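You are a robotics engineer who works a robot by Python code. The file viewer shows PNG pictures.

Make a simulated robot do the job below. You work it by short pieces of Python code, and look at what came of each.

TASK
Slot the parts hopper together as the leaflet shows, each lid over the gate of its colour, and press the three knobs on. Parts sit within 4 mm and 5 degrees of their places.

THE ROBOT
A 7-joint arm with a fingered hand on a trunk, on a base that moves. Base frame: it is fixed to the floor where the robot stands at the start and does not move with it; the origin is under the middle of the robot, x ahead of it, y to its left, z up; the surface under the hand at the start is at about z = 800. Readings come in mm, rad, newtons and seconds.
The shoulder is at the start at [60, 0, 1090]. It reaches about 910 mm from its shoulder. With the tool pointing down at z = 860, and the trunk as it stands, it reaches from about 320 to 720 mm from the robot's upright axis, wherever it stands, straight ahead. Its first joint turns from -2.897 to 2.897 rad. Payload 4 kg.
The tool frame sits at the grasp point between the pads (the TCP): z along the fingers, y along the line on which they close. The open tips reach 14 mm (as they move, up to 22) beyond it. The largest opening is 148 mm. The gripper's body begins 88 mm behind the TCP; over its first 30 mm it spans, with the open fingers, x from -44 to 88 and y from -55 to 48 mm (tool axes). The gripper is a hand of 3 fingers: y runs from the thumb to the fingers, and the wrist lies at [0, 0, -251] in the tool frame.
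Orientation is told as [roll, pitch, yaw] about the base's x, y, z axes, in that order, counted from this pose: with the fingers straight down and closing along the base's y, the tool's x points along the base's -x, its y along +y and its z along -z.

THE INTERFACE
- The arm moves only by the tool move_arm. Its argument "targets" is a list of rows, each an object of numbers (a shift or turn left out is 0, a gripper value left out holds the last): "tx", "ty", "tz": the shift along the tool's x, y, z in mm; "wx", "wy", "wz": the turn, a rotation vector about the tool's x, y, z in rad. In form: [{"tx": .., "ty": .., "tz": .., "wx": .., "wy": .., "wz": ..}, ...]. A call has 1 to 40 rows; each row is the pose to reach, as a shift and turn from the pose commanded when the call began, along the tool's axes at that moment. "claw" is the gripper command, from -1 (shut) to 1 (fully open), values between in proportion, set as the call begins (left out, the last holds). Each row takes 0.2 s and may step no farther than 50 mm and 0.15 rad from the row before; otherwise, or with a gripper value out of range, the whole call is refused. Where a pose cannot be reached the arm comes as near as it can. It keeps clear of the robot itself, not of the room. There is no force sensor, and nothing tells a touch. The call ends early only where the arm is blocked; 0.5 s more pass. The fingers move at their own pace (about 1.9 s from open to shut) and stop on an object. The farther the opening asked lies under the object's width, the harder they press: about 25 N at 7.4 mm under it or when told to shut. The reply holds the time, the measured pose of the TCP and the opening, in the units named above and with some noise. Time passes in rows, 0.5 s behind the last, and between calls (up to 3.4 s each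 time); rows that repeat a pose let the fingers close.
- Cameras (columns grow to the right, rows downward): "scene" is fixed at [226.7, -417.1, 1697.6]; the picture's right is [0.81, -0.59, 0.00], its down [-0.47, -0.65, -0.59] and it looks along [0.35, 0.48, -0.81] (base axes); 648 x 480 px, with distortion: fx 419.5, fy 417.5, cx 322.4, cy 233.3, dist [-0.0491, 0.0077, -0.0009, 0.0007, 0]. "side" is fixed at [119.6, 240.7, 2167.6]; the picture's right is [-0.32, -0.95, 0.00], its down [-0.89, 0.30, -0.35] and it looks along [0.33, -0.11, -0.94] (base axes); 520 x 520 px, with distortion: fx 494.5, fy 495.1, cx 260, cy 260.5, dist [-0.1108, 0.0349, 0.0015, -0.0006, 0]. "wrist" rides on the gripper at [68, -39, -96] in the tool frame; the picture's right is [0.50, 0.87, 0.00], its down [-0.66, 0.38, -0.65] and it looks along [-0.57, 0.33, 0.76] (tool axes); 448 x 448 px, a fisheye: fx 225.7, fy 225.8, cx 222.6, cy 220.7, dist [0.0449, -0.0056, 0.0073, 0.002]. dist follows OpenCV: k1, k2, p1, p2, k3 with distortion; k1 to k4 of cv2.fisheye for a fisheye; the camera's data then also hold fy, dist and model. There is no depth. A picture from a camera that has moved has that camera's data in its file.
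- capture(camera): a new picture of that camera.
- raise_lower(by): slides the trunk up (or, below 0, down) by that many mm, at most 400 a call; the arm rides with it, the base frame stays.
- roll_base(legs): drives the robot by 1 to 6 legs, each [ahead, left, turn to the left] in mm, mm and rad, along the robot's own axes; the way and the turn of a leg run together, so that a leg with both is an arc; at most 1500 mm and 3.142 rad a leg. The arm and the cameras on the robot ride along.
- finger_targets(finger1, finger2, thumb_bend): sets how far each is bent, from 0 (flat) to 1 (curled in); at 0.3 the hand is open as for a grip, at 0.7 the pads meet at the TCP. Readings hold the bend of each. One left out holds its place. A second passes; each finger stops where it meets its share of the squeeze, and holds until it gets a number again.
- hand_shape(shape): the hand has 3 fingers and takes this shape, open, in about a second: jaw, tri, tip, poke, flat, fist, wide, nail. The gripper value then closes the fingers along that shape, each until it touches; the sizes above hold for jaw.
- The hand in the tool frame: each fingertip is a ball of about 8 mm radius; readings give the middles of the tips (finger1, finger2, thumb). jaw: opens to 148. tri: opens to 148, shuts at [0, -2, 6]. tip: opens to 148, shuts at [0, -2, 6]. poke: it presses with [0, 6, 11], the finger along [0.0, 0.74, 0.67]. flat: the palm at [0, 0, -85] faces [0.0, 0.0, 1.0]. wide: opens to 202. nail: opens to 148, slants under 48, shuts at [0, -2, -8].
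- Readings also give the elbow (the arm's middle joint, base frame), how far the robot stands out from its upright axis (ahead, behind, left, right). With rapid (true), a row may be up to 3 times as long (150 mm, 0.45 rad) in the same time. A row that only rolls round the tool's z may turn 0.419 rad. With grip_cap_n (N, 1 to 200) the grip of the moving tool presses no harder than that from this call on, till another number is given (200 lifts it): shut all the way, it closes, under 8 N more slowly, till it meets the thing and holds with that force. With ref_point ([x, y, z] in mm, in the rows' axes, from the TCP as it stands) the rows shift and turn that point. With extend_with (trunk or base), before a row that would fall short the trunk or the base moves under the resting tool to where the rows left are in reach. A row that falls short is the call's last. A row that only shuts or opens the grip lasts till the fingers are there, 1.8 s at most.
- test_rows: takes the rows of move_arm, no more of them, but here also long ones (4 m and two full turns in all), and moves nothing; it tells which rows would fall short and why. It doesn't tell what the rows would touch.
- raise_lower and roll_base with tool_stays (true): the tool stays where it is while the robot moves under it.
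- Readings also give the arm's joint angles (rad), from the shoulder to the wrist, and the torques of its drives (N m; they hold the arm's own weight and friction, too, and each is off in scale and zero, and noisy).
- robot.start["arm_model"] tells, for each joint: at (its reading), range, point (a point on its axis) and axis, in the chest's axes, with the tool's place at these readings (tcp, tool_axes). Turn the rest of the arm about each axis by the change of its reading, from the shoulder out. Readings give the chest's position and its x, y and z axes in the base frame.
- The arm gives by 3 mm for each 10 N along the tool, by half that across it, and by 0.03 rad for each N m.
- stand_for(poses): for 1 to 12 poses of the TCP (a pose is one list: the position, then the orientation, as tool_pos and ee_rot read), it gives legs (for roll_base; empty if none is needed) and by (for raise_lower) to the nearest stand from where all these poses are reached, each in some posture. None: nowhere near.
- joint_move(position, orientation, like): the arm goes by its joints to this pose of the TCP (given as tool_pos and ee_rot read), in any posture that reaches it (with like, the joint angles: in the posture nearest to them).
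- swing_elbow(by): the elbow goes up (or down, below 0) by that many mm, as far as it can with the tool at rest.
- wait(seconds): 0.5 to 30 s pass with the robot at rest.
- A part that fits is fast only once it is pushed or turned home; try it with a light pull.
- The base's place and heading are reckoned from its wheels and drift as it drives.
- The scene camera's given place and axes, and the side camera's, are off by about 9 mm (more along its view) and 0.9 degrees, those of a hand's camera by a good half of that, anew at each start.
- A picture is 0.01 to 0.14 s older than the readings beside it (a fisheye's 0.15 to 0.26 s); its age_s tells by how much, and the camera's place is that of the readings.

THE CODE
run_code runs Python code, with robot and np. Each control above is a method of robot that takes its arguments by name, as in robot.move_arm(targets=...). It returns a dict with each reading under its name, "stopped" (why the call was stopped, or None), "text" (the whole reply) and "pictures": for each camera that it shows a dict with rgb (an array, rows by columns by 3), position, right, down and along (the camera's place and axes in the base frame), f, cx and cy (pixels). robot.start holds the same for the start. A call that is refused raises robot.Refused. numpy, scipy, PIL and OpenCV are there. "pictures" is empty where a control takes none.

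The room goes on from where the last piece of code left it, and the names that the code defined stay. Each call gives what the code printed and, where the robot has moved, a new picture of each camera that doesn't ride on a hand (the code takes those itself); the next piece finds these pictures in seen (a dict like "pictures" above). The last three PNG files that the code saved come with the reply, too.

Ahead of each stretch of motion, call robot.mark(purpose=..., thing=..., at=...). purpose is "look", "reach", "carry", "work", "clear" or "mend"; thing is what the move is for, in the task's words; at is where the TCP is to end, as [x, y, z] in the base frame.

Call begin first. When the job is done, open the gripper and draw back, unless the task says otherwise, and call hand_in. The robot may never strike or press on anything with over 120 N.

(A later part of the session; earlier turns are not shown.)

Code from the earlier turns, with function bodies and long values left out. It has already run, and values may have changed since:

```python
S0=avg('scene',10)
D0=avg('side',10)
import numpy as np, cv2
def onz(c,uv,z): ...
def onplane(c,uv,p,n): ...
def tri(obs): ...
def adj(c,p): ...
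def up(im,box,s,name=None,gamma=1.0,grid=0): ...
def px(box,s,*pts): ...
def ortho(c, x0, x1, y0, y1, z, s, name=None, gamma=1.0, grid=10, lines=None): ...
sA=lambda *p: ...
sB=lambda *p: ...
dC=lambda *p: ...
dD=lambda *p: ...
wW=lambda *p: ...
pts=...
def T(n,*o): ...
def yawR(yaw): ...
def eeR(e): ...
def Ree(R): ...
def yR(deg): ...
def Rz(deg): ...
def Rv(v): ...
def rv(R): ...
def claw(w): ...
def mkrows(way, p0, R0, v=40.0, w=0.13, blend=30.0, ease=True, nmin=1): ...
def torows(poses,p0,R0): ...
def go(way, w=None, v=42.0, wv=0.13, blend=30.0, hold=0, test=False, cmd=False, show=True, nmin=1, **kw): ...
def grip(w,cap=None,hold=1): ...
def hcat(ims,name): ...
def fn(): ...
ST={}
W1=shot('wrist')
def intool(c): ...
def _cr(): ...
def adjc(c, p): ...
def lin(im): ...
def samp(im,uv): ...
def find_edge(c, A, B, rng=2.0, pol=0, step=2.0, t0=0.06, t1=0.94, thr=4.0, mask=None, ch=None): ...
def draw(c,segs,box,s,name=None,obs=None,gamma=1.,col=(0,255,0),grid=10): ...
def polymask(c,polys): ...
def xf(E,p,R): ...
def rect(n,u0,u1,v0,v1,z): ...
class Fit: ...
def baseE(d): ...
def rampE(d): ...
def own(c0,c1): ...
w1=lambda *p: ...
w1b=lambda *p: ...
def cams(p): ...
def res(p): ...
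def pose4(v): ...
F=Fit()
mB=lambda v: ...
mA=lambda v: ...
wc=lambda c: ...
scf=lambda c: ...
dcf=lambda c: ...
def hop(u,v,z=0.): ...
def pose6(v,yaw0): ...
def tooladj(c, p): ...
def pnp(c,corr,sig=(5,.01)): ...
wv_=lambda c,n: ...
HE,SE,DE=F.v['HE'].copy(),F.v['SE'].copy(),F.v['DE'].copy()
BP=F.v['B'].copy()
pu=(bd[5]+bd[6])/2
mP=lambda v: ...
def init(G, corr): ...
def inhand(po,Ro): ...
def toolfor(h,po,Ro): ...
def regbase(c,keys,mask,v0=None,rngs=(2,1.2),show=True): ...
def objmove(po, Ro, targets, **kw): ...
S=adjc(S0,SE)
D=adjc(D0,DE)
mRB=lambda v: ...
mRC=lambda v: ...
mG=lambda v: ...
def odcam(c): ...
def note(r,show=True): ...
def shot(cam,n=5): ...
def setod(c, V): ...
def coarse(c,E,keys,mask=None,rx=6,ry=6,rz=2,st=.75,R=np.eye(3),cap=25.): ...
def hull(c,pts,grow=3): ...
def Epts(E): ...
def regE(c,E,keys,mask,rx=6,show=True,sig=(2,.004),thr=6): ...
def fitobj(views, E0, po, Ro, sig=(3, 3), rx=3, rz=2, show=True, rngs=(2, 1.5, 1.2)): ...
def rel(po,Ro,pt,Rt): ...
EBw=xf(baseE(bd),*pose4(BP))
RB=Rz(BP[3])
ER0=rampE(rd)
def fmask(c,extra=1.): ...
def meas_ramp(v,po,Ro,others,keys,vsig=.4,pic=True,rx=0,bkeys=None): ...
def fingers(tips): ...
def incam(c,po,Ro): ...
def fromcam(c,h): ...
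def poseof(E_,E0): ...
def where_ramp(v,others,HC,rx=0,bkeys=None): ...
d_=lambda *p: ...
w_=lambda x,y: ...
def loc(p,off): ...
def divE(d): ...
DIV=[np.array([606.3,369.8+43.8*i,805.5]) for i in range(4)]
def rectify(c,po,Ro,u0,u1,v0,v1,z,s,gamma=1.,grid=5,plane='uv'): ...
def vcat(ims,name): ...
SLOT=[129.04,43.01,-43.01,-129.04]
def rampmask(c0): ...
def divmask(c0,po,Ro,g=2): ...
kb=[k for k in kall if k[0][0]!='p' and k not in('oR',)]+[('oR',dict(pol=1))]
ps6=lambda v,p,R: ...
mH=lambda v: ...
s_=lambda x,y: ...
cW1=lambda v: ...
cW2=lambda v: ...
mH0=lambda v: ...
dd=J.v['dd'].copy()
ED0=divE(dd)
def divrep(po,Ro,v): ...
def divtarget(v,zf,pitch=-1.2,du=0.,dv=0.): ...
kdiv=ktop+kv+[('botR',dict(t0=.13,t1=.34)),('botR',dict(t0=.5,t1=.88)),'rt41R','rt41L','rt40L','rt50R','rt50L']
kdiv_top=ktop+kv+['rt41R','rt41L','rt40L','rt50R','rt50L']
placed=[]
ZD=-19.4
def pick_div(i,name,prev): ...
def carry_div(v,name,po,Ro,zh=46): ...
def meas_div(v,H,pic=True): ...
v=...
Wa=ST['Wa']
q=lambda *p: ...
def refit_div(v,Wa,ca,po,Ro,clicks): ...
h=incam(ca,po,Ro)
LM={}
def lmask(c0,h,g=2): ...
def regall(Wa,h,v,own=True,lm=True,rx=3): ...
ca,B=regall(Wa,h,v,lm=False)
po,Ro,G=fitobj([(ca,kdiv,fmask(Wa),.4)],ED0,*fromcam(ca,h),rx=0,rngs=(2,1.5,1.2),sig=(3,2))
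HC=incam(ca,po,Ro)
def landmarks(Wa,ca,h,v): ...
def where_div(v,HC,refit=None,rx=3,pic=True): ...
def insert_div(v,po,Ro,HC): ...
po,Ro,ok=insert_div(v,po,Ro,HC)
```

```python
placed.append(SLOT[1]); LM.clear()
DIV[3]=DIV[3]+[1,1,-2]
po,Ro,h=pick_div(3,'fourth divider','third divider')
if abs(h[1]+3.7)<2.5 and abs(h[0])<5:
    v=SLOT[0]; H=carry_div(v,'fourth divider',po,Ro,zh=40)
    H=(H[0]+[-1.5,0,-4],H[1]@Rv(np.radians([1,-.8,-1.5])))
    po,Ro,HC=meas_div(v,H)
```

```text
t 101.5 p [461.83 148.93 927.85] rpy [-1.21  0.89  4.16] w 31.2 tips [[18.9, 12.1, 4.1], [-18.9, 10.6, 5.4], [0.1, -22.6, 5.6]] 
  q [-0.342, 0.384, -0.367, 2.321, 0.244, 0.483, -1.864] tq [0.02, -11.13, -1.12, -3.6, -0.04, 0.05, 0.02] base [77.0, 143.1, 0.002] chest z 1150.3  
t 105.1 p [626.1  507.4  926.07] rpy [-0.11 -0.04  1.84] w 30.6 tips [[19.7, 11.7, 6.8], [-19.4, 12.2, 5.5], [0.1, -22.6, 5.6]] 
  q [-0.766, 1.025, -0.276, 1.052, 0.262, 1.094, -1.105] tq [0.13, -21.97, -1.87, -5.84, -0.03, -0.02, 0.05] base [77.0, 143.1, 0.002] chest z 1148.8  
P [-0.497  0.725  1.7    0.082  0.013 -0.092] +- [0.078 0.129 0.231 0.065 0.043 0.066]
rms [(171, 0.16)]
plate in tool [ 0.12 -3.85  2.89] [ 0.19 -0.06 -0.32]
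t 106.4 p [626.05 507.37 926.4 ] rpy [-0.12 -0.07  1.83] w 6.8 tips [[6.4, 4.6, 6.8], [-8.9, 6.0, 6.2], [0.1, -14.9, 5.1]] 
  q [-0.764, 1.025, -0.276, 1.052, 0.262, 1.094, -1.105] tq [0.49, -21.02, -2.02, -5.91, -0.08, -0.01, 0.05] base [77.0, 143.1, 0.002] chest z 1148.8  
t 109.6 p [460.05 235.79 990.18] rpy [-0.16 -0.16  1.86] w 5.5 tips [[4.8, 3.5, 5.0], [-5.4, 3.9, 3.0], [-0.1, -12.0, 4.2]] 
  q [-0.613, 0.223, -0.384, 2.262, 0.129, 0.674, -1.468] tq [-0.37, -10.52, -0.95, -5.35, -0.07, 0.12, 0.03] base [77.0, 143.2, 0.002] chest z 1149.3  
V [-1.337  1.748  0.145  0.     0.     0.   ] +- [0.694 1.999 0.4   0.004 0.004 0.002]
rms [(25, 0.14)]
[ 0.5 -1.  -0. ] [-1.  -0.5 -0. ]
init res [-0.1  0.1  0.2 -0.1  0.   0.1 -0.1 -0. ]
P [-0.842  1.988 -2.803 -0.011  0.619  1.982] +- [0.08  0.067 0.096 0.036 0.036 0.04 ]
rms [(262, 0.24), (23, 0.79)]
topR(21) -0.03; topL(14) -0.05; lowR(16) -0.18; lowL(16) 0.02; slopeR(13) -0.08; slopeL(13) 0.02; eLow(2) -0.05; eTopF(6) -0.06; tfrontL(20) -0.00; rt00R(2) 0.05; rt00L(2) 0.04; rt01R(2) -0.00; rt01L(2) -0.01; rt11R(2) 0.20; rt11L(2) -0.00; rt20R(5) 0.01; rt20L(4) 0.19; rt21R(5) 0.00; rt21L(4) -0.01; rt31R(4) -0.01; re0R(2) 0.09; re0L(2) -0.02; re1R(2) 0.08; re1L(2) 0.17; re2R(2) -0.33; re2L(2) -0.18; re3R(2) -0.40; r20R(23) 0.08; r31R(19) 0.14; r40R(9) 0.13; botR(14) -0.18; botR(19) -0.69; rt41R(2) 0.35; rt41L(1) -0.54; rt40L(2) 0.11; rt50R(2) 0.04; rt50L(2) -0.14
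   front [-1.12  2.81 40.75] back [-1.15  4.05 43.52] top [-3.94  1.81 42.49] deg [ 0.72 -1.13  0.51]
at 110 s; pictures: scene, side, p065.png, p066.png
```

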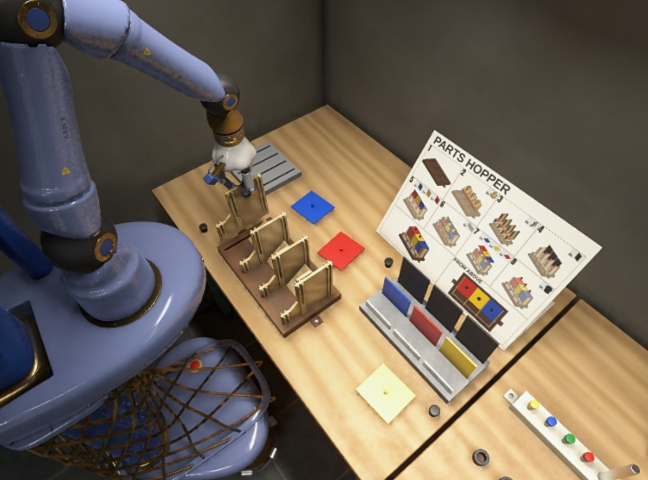

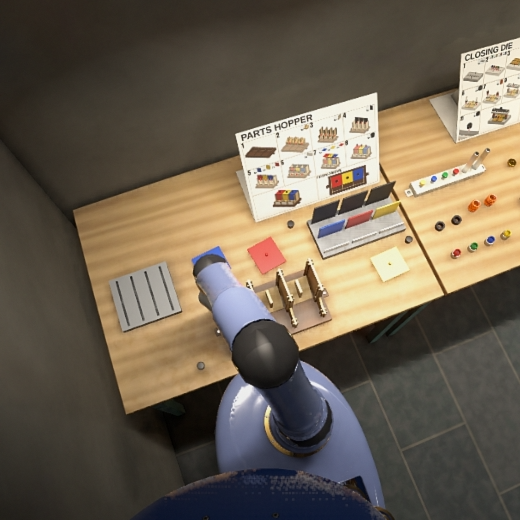

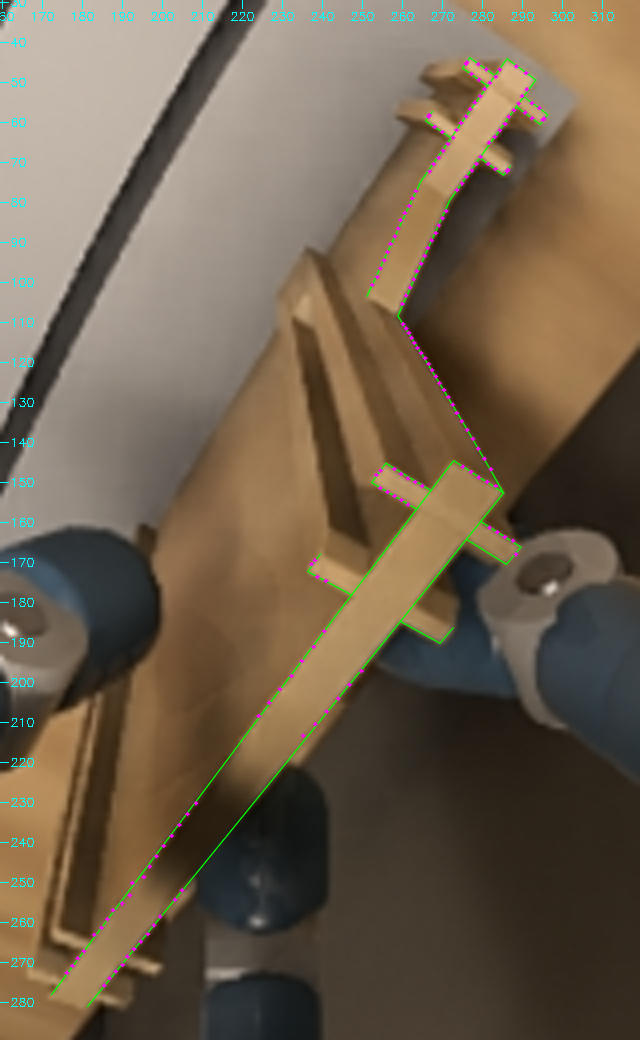

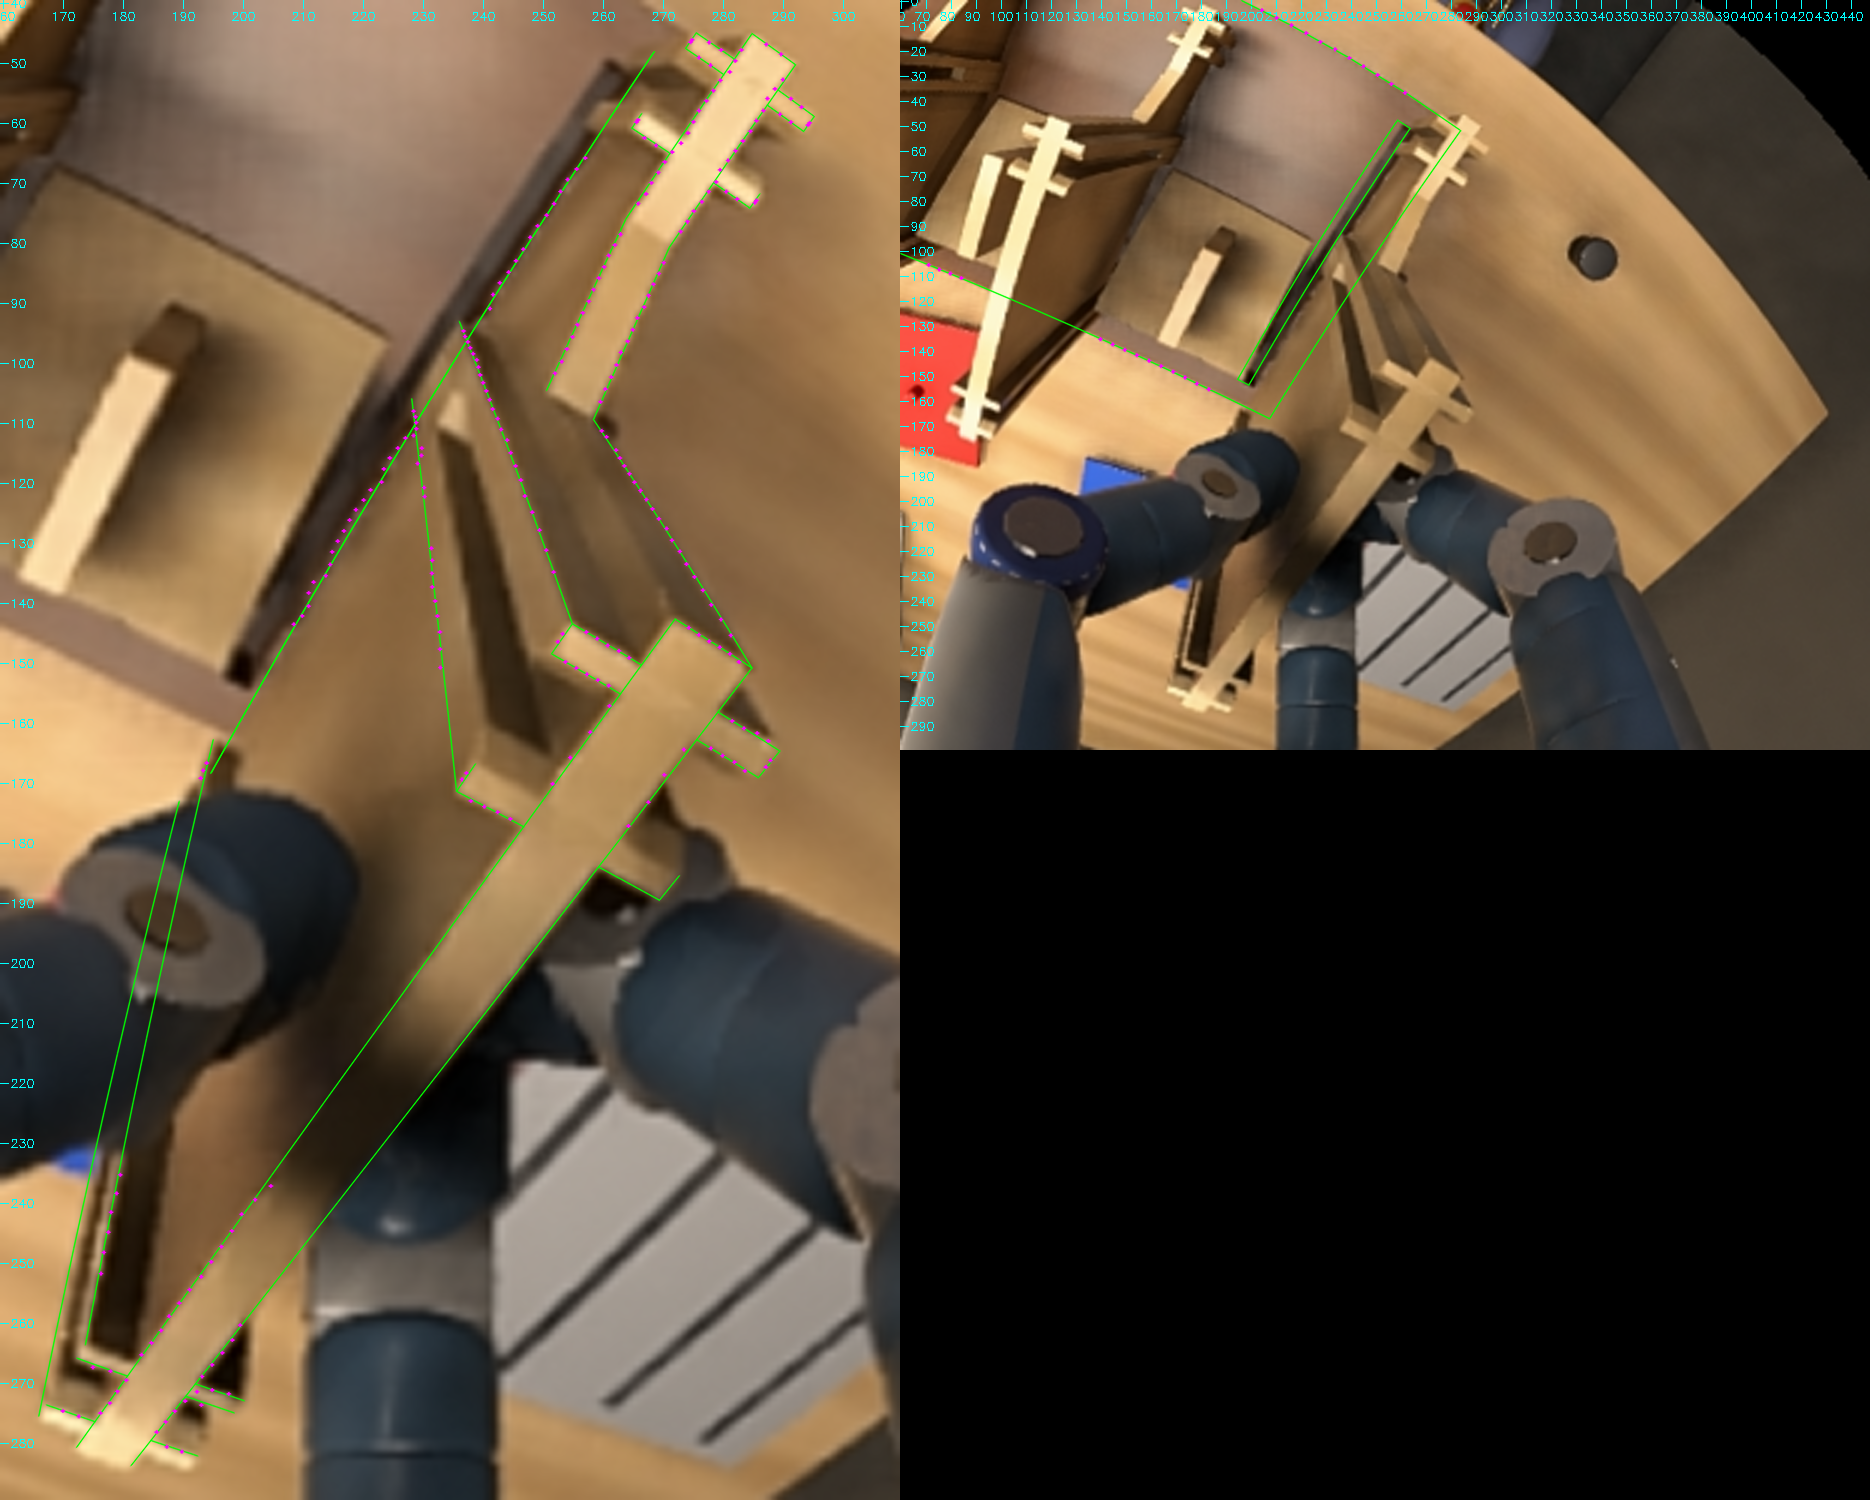

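```python
Wa=ST['Wa']; c0=adjc(Wa,HE); ZD=-19.5
po,Ro,G=fitobj([(ST['ca'],kdiv_top+[('botR',dict(t0=.13,t1=.34,ch=(1,0,-1)))],fmask(Wa),.4)],ED0,po,Ro,rx=0,rngs=(1.5,1.2),sig=(3,2)); h=incam(ST['ca'],po,Ro)
kd=['topR','topL','eTopF','eTopB','rt20R','rt20L','rt31R','rt31L','rt51R','rt51L','lowR','lowL','slopeR','slopeL']
B=Fit(); B.add('V',[-1,-1.2,.2,0,0,0],[2,2,2,.004,.004,.004]); B.add('N',np.zeros(6),[.3,.25,.2,.15,.05,.1]); cf=lambda w:tooladj(c0,w['V'])
m0=fmask(Wa)|divmask(c0,*fromcam(c0,h),1); md=divmask(c0,hop(0,SLOT[1],ZD),RB,2)|divmask(c0,hop(0,SLOT[2],ZD),RB,2)
B.see(cf,lambda w:EBw,['oF','oB',('s0R',dict(t0=.55,t1=.92)),('s0B',dict(t0=.3,t1=.7)),('s0L',dict(t0=.05,t1=.25))],mask=m0|md,thr=4)
mN=lambda w:xf(ED0,*ps6(w['N'],hop(0,SLOT[1],ZD),RB))
B.see(cf,mN,kd,mask=m0,thr=4)
B.v['V'][:3]=-coarse(c0,mN(B.v),kd,m0,4,4,2,.5)
B.solve((2.5,1.5,1.2)); B.rep(0); ca=cf(B.v)
po,Ro=fromcam(ca,h); divrep(po,Ro,v); HC=h
G1,G2=landmarks(Wa,ca,HC,v)
B.pic([0,1],(80,0,300,200),7,fn());
```

```text
P [ 0.029  0.242  0.037  0.121 -0.018  0.108] +- [0.08  0.078 0.095 0.041 0.036 0.043]
rms [(247, 0.15)]
V [-1.185 -1.319  0.128  0.002  0.001  0.001] +- [0.351 0.364 0.262 0.002 0.002 0.001]
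N [ 0.087  0.094  0.047 -0.061 -0.003 -0.02 ] +- [0.242 0.149 0.179 0.113 0.049 0.076]
rms [(52, 0.15), (139, 0.15)]
oF(12) -0.00; oB(17) -0.10; s0R(22) -0.00; s0B(1) 0.10
   front [-1.09 -0.01 40.79] back [-1.12  1.61 43.54] top [-3.88 -1.32 42.51] deg [ 0.94 -1.12  0.67]
P [ 0.075  0.072  0.094 -0.078 -0.003 -0.034] +- [0.19  0.144 0.204 0.07  0.072 0.071]
rms [(139, 0.15)]
P [ 0.751  0.554  0.168  0.011 -0.003  0.107] +- [0.095 0.071 0.279 0.047 0.05  0.177]
rms [(90, 0.14)]
at 110 s; pictures: p067.png
```

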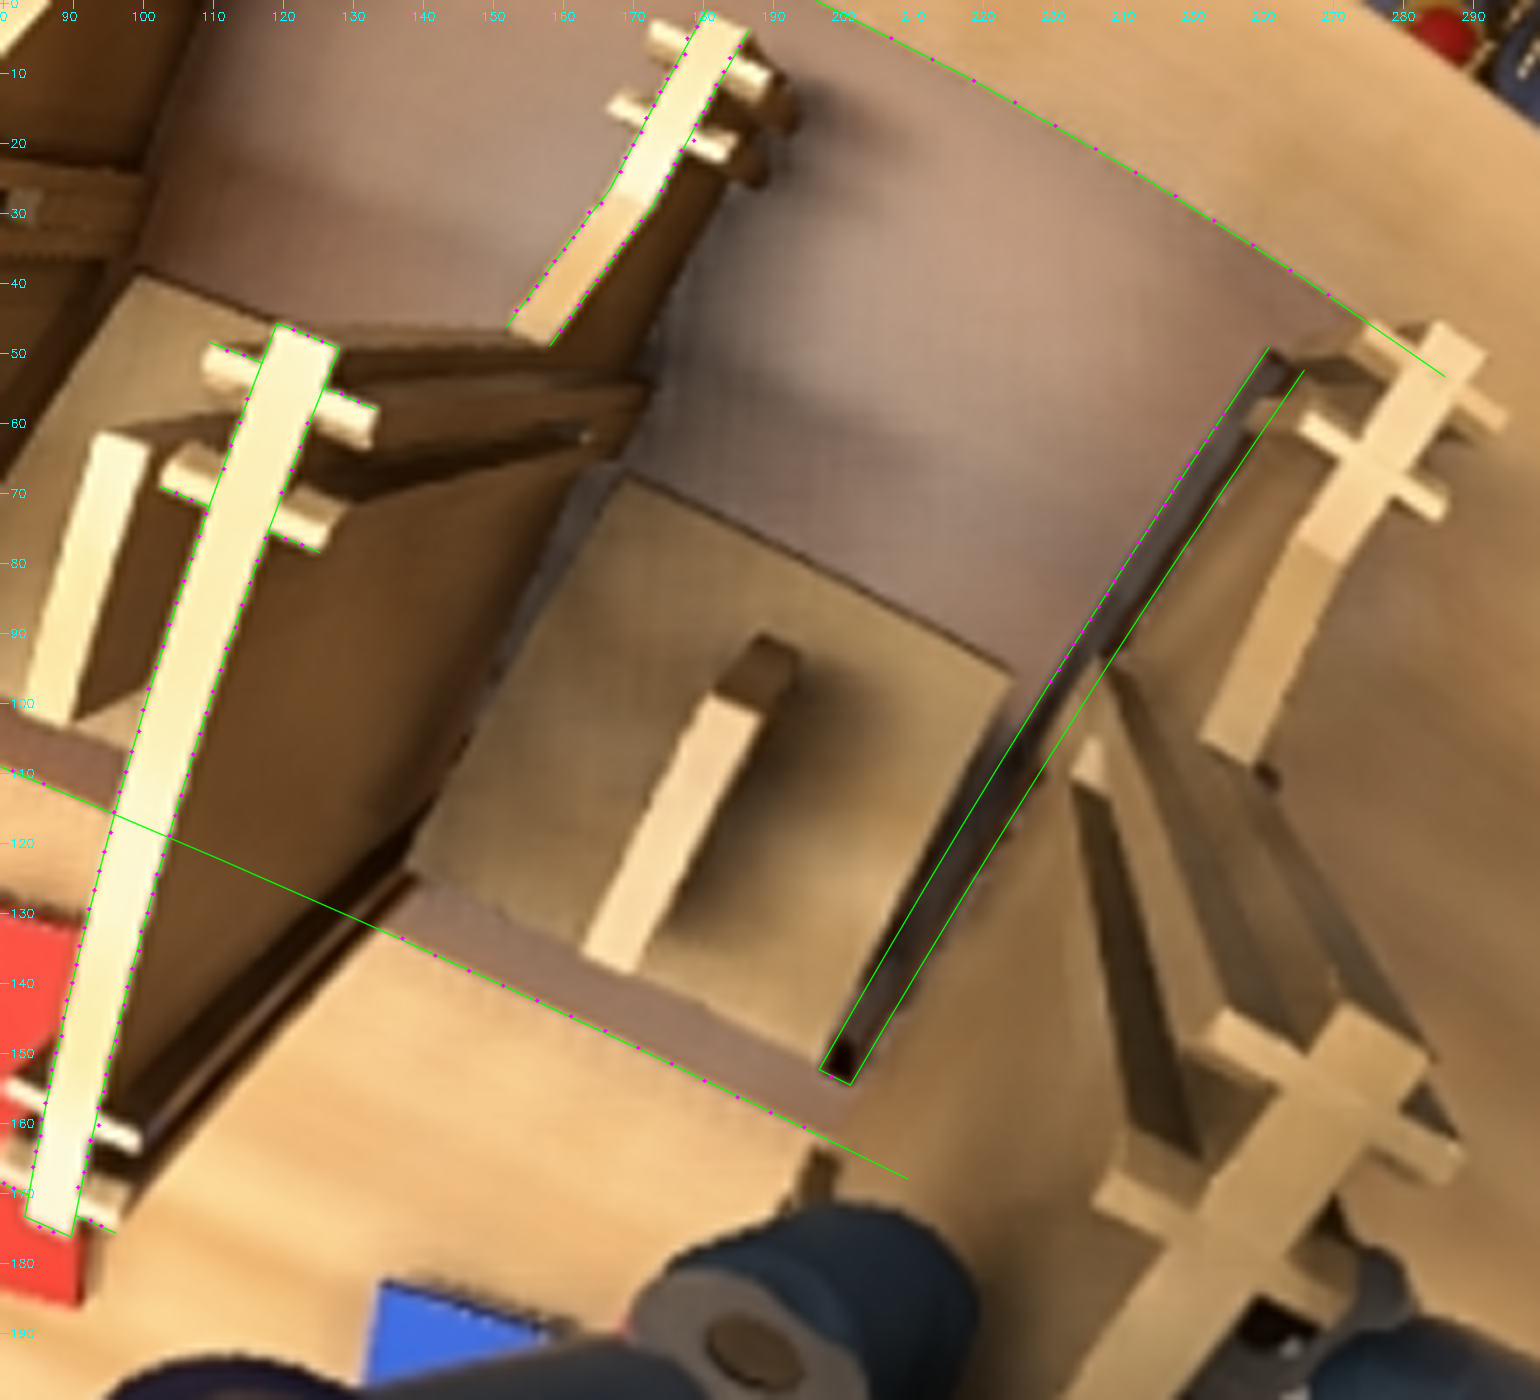

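```python
def regall(Wa,h,v,own=True,lm=True,rx=3):
    c0=adjc(Wa,HE); m0=fmask(Wa)|divmask(c0,*fromcam(c0,h),2); md=0
    for s in placed: md=md|divmask(c0,hop(0,s,ZD),RB,2)
    ks=[k for k in kb if not any((k if isinstance(k,str) else k[0]).startswith('s%d'%SLOT.index(s)) for s in placed+([] if own else [v]))]
    B=Fit(); B.add('V',np.zeros(6),[2,2,2,.004,.004,.004]); cf=lambda w:tooladj(c0,w['V']); m=m0|md|rampmask(c0)
    B.v['V'][:3]=-coarse(c0,*LM['d'],m0,4,4,2,.5)
    B.see(cf,lambda w:EBw,ks,mask=m,thr=4)
    for nm,(E,keys) in LM.items(): B.see(cf,lambda w,E=E:E,keys,mask=m0|md if nm[0]=='r' else m0,thr=4,sig=.5)
    B.solve((2.5,1.5,1.2)); return cf(B.v),B
objmove(po,Ro,[divtarget(v,34),divtarget(v,2.7)],v=11,blend=2,hold=2)
po,Ro=where_div(v,HC,refit=kdiv_top)
```

```text
t 111.3 p [462.44 236.89 951.58] rpy [-1.16 -0.12  0.99] w 5.5 tips [[4.8, 3.5, 5.0], [-5.4, 3.9, 3.0], [-0.1, -12.0, 4.2]] 
  q [-0.621, 0.333, -0.387, 2.281, 0.199, 0.562, -1.504] tq [-0.17, -11.55, -1.31, -4.29, -0.1, 0.14, 0.05] base [77.0, 143.1, 0.002] chest z 1149.0  
V [-2.43  -1.609  1.087  0.003  0.001  0.003] +- [0.112 0.096 0.109 0.001 0.001 0.001]
rms [(21, 0.15), (141, 0.15), (71, 0.14)]
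   front [-0.07 -0.    3.27] back [-0.1  -0.22  5.9 ] top [-2.75 -0.17  4.94] deg [ 0.01 -1.08 -0.09]
   front [-0.01  0.03  3.25] back [-0.04 -0.03  5.96] top [-2.77 -0.19  4.97] deg [ 0.08 -1.11 -0.02]
at 111 s; pictures: scene, side, p068.png
```

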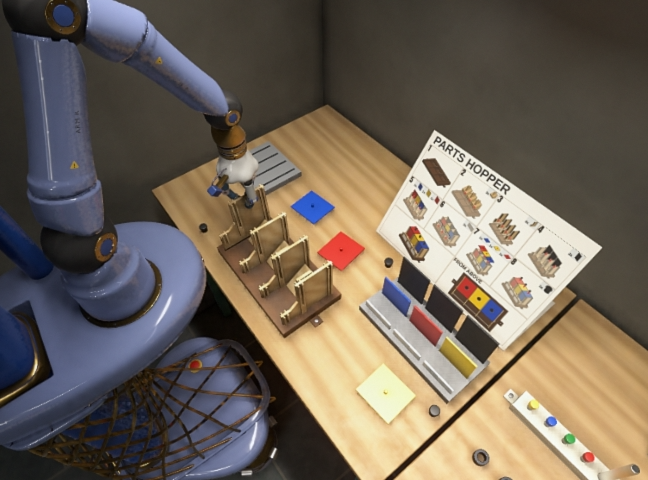

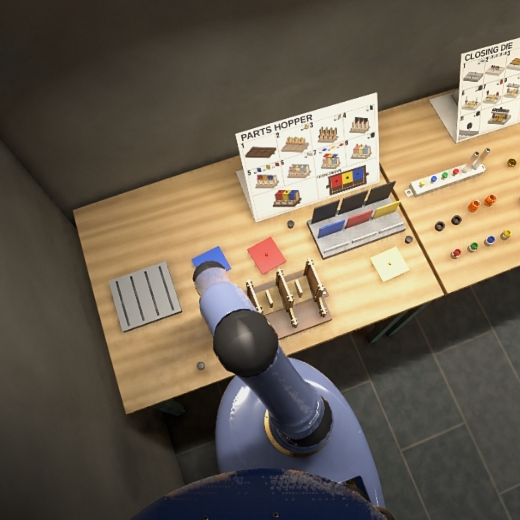

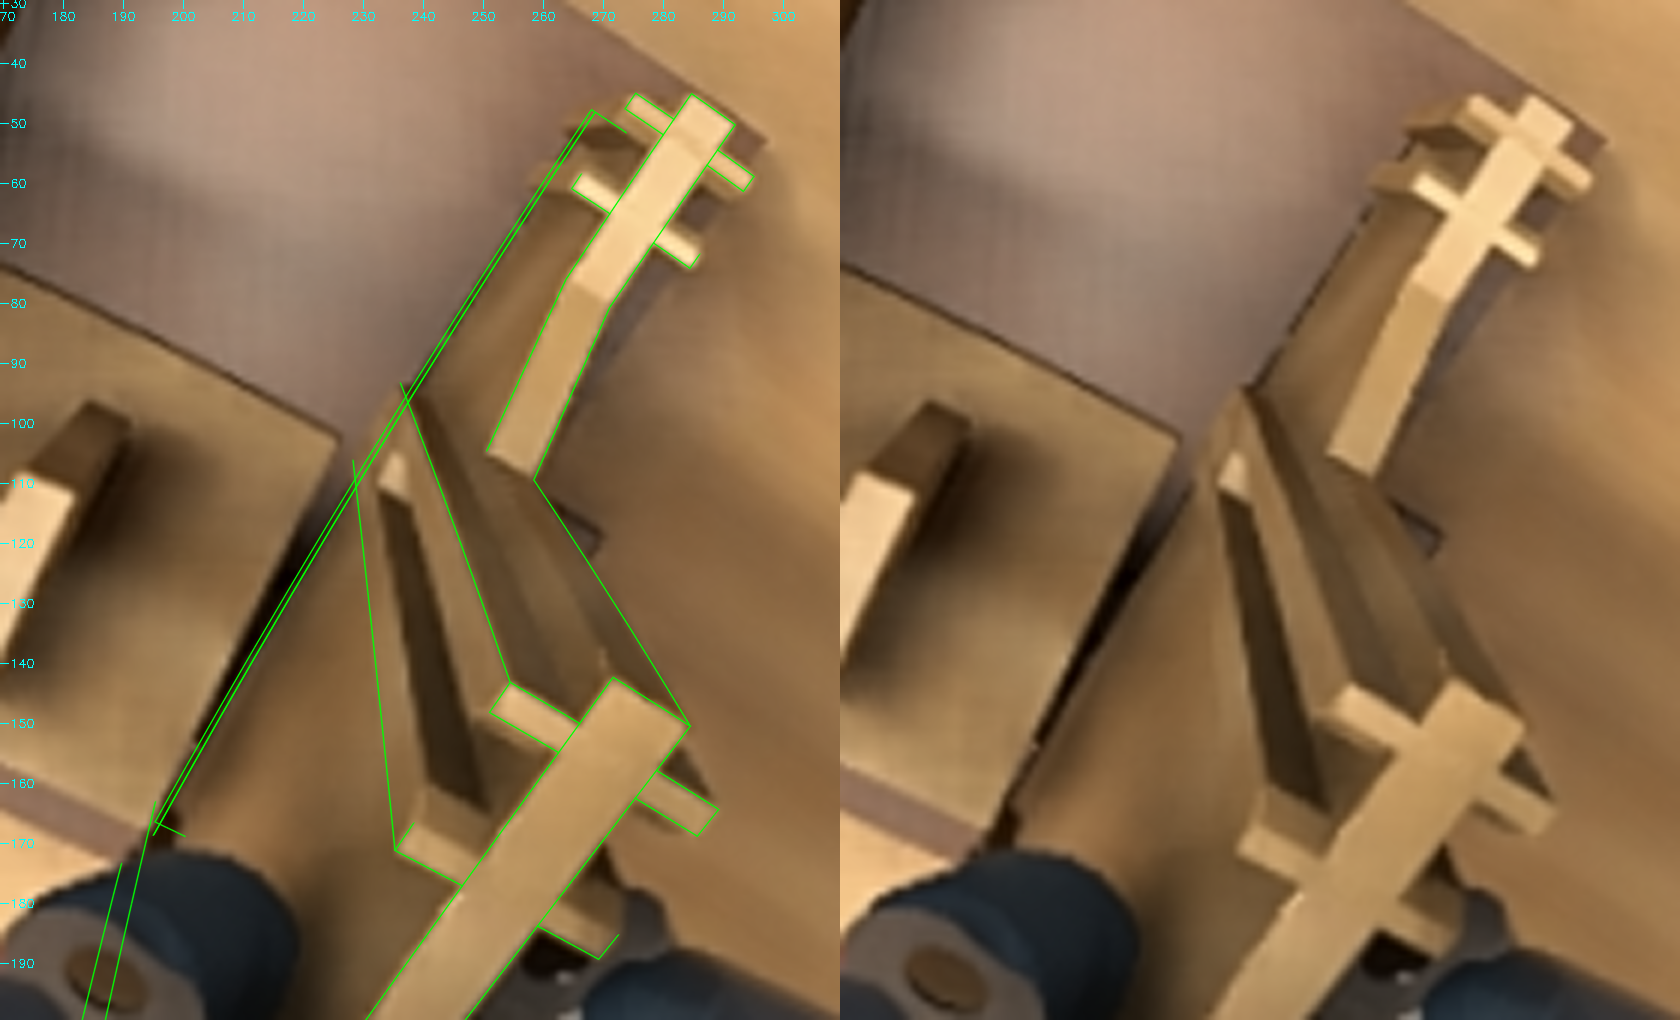

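```python
po,Ro,ok=insert_div(v,po,Ro,HC); print(ok)
def panE(w,t,h):
    # origin: middle of the lower edge; u: thickness, v: width
    a=t/2;b=w/2; E=rect('t',-a,a,-b,b,h); E.update(rect('b',-a,a,-b,b,0))
    for n,u,v in(('FL',-a,b),('FR',-a,-b),('BL',a,b),('BR',a,-b)): E['v'+n]=((u,v,0),(u,v,h))
    return E
for nm in('blk0_TL','blk2_TR','gb_TL','gy_TR','rack_FL','rack_FR'):
    print(nm,tri([({'s':S,'d':D}[c],uv) for c,uv in pts[nm].items()])[0])
hcat([up(S0['rgbf'],(352,250,505,408),8,grid=10)],fn()); hcat([up(D0['rgbf'],(300,175,412,265),12,grid=10)],fn())
```

```text
t 113.0 p [461.81 236.58 942.63] rpy [-1.14 -0.07  1.05] w 5.5 tips [[4.8, 3.5, 5.0], [-5.4, 3.9, 3.0], [-0.1, -12.0, 4.2]] 
  q [-0.607, 0.358, -0.372, 2.283, 0.216, 0.536, -1.52] tq [0.0, -11.48, -1.11, -4.0, -0.03, 0.08, -0.01] base [77.0, 143.1, 0.002] chest z 1149.0  
V [-0.835 -1.056 -0.002  0.003 -0.     0.002] +- [0.102 0.086 0.096 0.001 0.001 0.001]
rms [(20, 0.14), (137, 0.14), (75, 0.14)]
   front [ 0.94  0.18 -6.79] back [ 0.92  0.01 -4.12] top [-1.78  0.04 -5.1 ] deg [ 0.01 -1.09 -0.07]
   front [ 0.37  0.18 -6.27] back [ 0.35  0.23 -4.24] top [-1.69 -0.02 -4.98] deg [ 0.09 -0.83  0.02]
t 114.5 p [464.09 236.26 927.6 ] rpy [-1.04  0.52  1.06] w 5.8 tips [[4.8, 3.5, 5.0], [-5.4, 3.9, 3.0], [0.6, -10.2, 4.5]] 
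  q [-0.574, 0.407, -0.342, 2.274, 0.246, 0.508, -1.55] tq [-0.12, -9.79, -1.19, -3.09, -0.06, -0.05, 0.0] base [77.0, 143.1, 0.002] chest z 1149.6  
V [-2.081 -0.763  0.223  0.003 -0.001  0.003] +- [0.086 0.067 0.066 0.001 0.001 0.001]
rms [(32, 0.16), (145, 0.15), (81, 0.14)]
   front [  0.28   0.17 -20.24] back [  0.28   0.39 -19.53] top [ -0.45  -0.11 -19.79] deg [ 0.17 -0.29  0.09]
   front [  0.     0.04 -19.76] back [  0.     0.31 -19.42] top [ -0.35  -0.05 -19.54] deg [ 0.11 -0.14  0.11]
True
blk0_TL [662.07 -98.07 929.78]
blk2_TR [ 669.61 -355.98  929.68]
gb_TL [613.89 -99.58 893.07]
gy_TR [ 620.2  -358.46  892.99]
rack_FL [547.61 -93.74 821.8 ]
rack_FR [ 555.15 -366.81  824.91]
at 115 s; pictures: scene, side, p069.png, p070.png, p071.png
```

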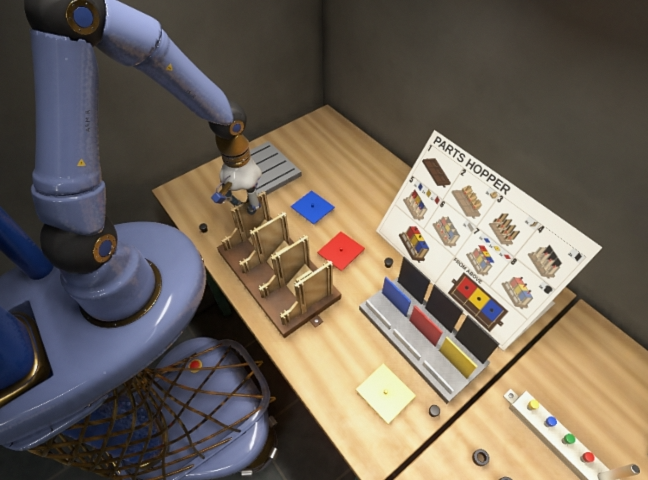

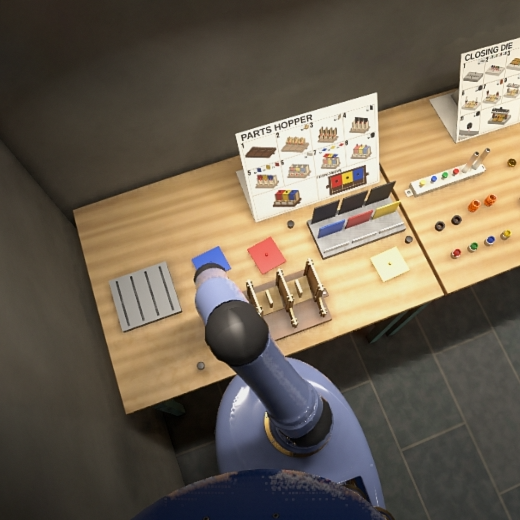

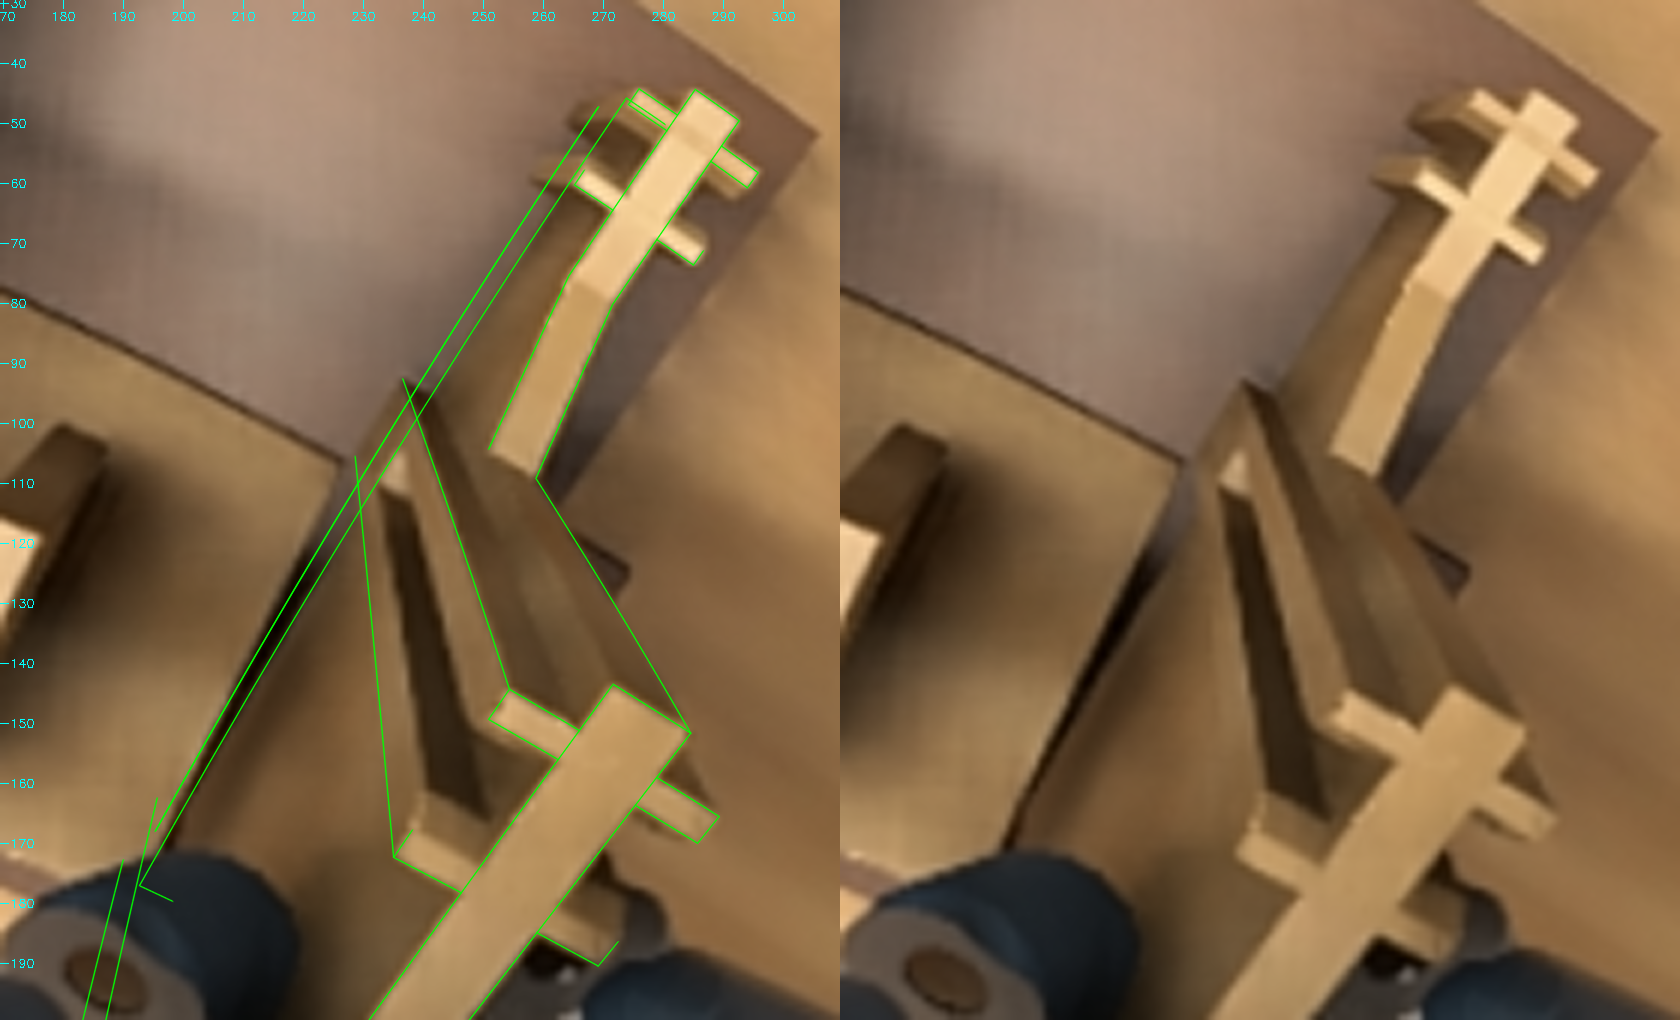

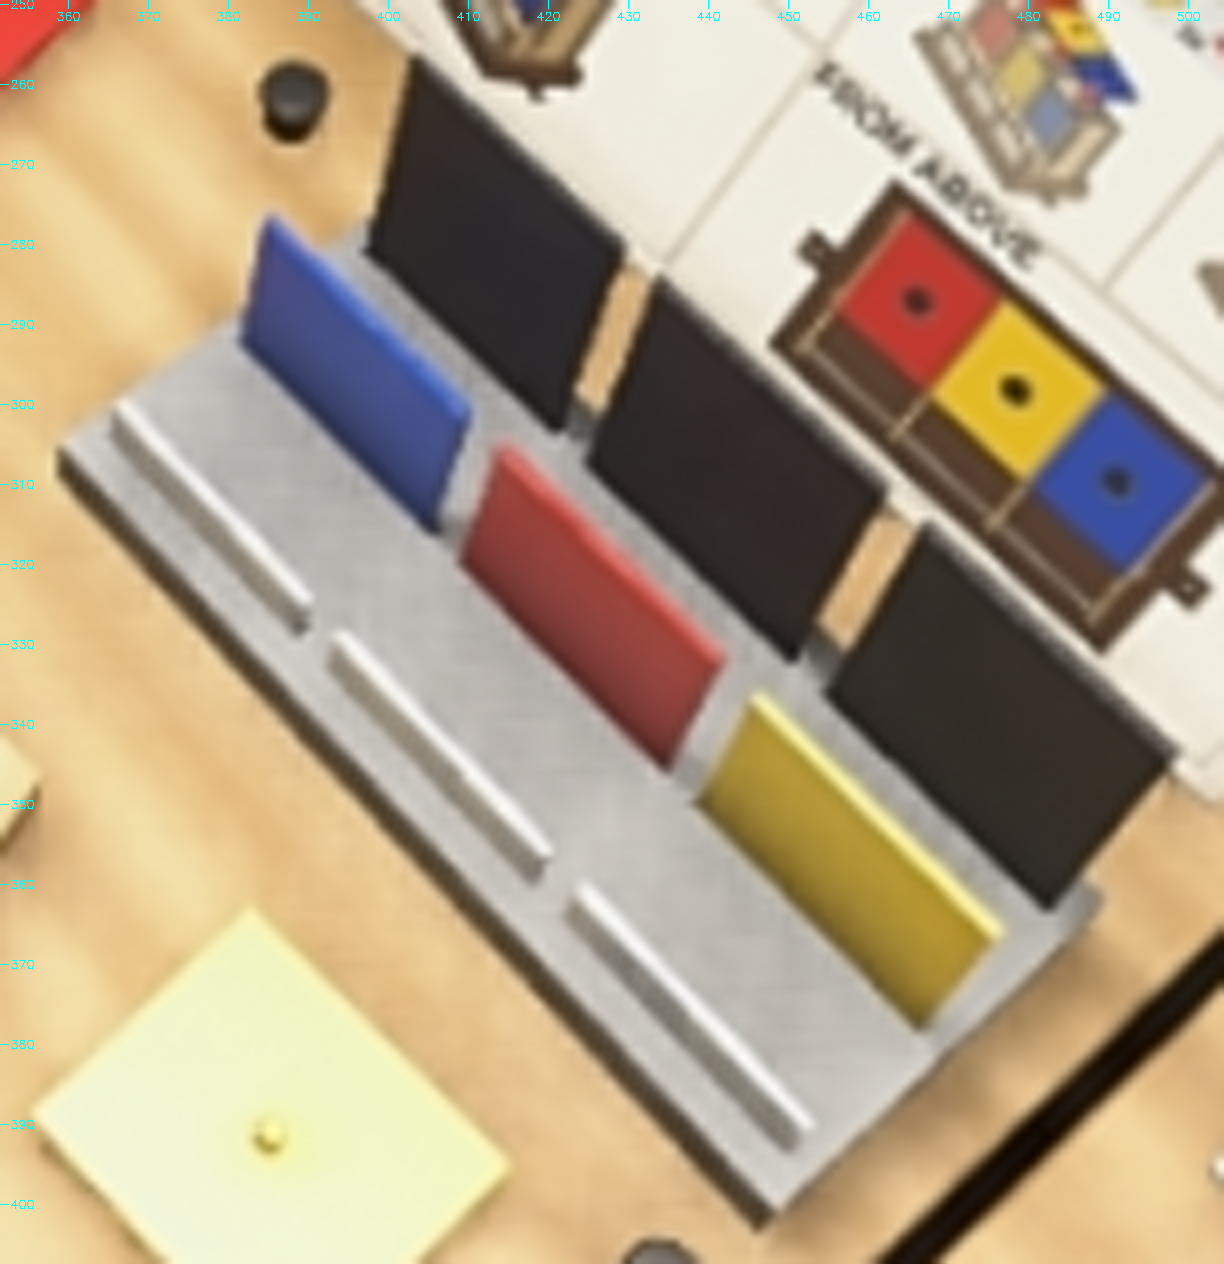

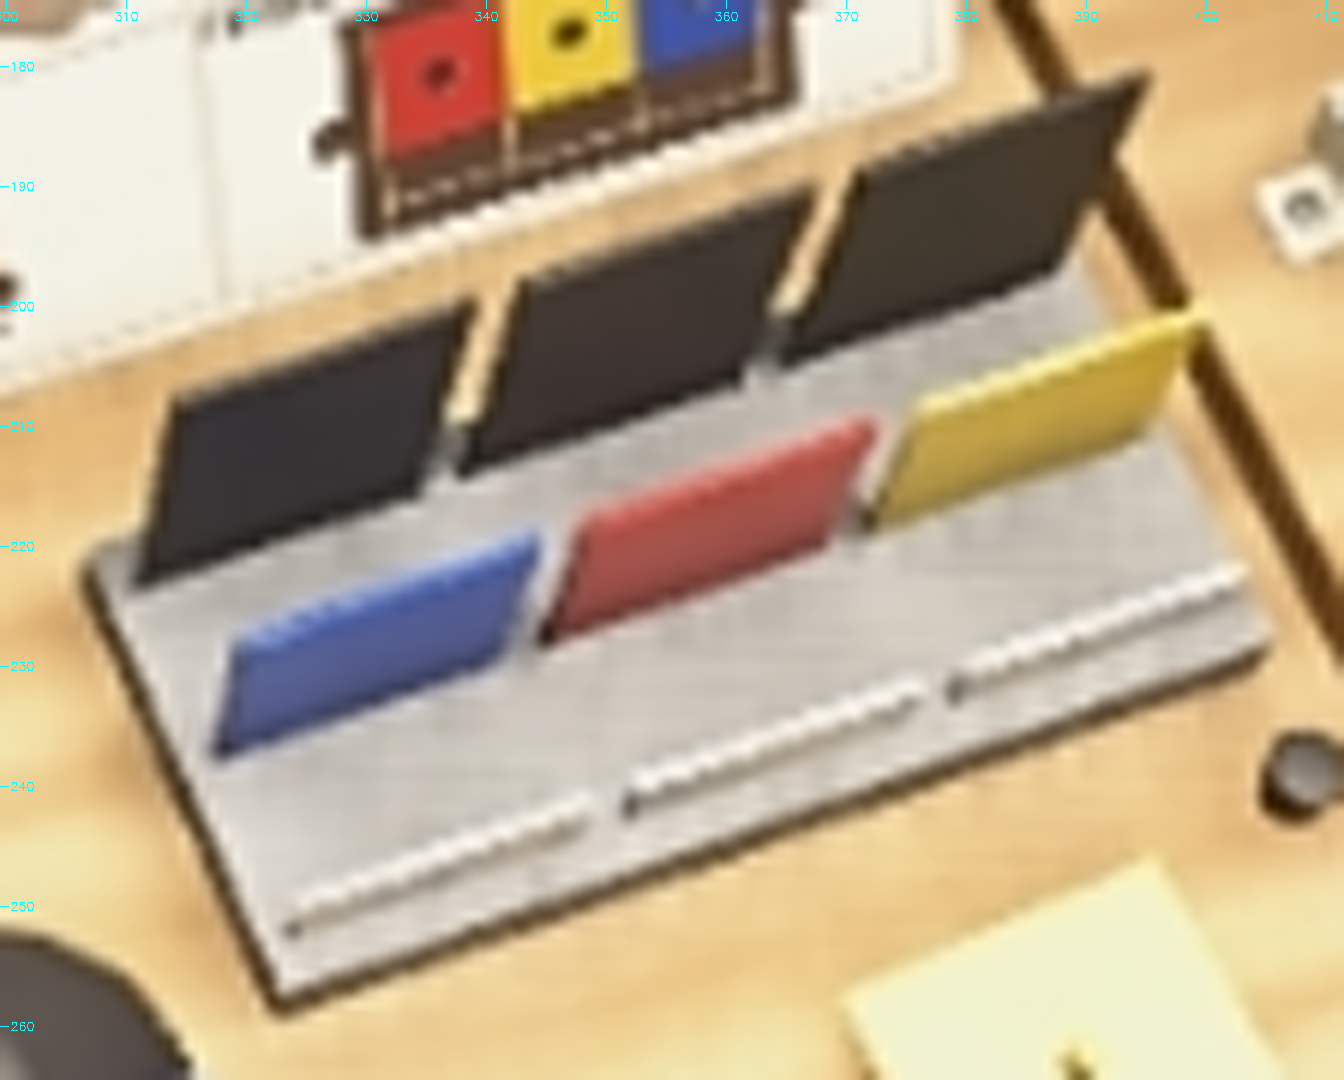

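```python
placed.append(SLOT[0])
cW1r=F.items[1]['camf'](F.v)
K=Fit(); K.add('o',[616,-229,823,1.6],[3,3,2,1]); K.add('d',[79,5,89.5,47,-47,929.5,893,842],[2,1,2,3,3,3,3,5]); K.add('SE',np.zeros(6),[1,1,1,.001,.001,.001]); K.add('DE',np.zeros(6),[1,1,1,.001,.001,.001])
def rackE(w):
    wd,t,pt,ub,ul,zb,zg,zl=w['d']; E={}; p,R=pose4(w['o'])
    for r,(u,z) in zip('bgl',((ub,zb),(0,zg),(ul,zl))):
        for i in range(3): E.update({r+str(i)+k:e for k,e in xf(panE(wd,t,z-p[2]),p+R@[u,(1-i)*pt,0],R).items()})
    return E
s_=lambda *p:px((352,250),8,p); d_=lambda *p:px((300,175),12,p)
init(K,[(S,rackE,'b0vFL',0,s_(366,250)),(S,rackE,'b0vFL',1,s_(411,60)),(S,rackE,'b2vFR',0,s_(1048,913)),(S,rackE,'b2vBR',1,s_(1180,750)),(S,rackE,'g0vFL',0,s_(241,343)),(S,rackE,'g2vFR',0,s_(921,1033)),(S,rackE,'g2vBR',1,s_(1004,932)),(S,rackE,'g0vBL',1,s_(272,212)),(S,rackE,'l2vFR',0,s_(793,1153)),(S,rackE,'l2vBR',1,s_(816,1125)),(S,rackE,'l0vFL',0,s_(112,432)),(S,rackE,'l0vBL',1,s_(125,399)),
 (D,rackE,'b0vFL',0,d_(133,590)),(D,rackE,'b2vBR',1,d_(1152,70)),(D,rackE,'g0vFL',0,d_(215,763)),(D,rackE,'g2vBR',1,d_(1205,305)),(D,rackE,'l0vFL',0,d_(285,940)),(D,rackE,'l2vBR',1,d_(1243,563)),(S,rackE,'g1vFL',0,s_(459,562)),(S,rackE,'g1vFR',0,s_(668,772))])
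ks=[r+str(i)+k for r in 'bg' for i in range(3) for k in('tB','bF','vFL')]+['l%d%s'%(i,k) for i in range(3) for k in('tB','tF')]
K.see(lambda w:adjc(S,w['SE']),rackE,ks+[r+str(i)+'vBR' for r in 'bg' for i in range(3)],thr=5)
K.see(lambda w:adjc(D,w['DE']),rackE,[r+str(i)+k for r in 'bg' for i in range(3) for k in('tB','bF','vFR','vBL')]+['l%dtF'%i for i in range(3)],thr=5)
K.see(lambda w:cW1r,rackE,[r+str(i)+k for r in 'g' for i in range(3) for k in('tB','bF','vFR','vFL')]+['b1tB','b2tB','l0tB','l1tB','l2tB','l0tF','l1tF','l2tF'],mask=fmask(W1),thr=5)
K.solve((2,1.5,1.2)); hcat([K.pic([0],(352,250,505,408),6),K.pic([2],(170,200,345,355),6)],fn())
print(onz(S,[(376,231),(501,350)],806))
```

```text
init res [-0.4  0.1 -0.  -0.2 -0.1  0.3  0.4  0.5 -0.2 -0.2 -0.  -0.1  0.1  0.   0.2  0.2 -0.4  0.   0.  -0.2  0.   0.4  0.1  0.   0.1 -0.  -0.3 -0.4 -0.4
 -0.2 -0.2 -0.2  0.3 -0.5 -0.5 -0.1 -0.2  0.  -0.4  0.1]
o [ 615.656 -229.304  823.623    1.452] +- [0.48  0.256 0.444 0.045]
d [ 79.887   0.506  90.418  50.855 -51.053 929.747 896.091 843.374] +- [0.169 0.115 0.145 0.149 0.246 0.241 0.294 0.583]
SE [-0.201  1.084  0.136  0.001  0.001  0.001] +- [0.711 0.679 0.871 0.001 0.001 0.001]
DE [ 0.229 -0.259 -0.252  0.001  0.     0.001] +- [0.832 0.83  0.958 0.001 0.001 0.001]
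rms [(389, 0.28), (220, 0.17), (222, 0.26)]
[[ 729.87   57.43  806.  ]
 [ 734.55 -359.45  806.  ]]
at 115 s; pictures: p072.png
```

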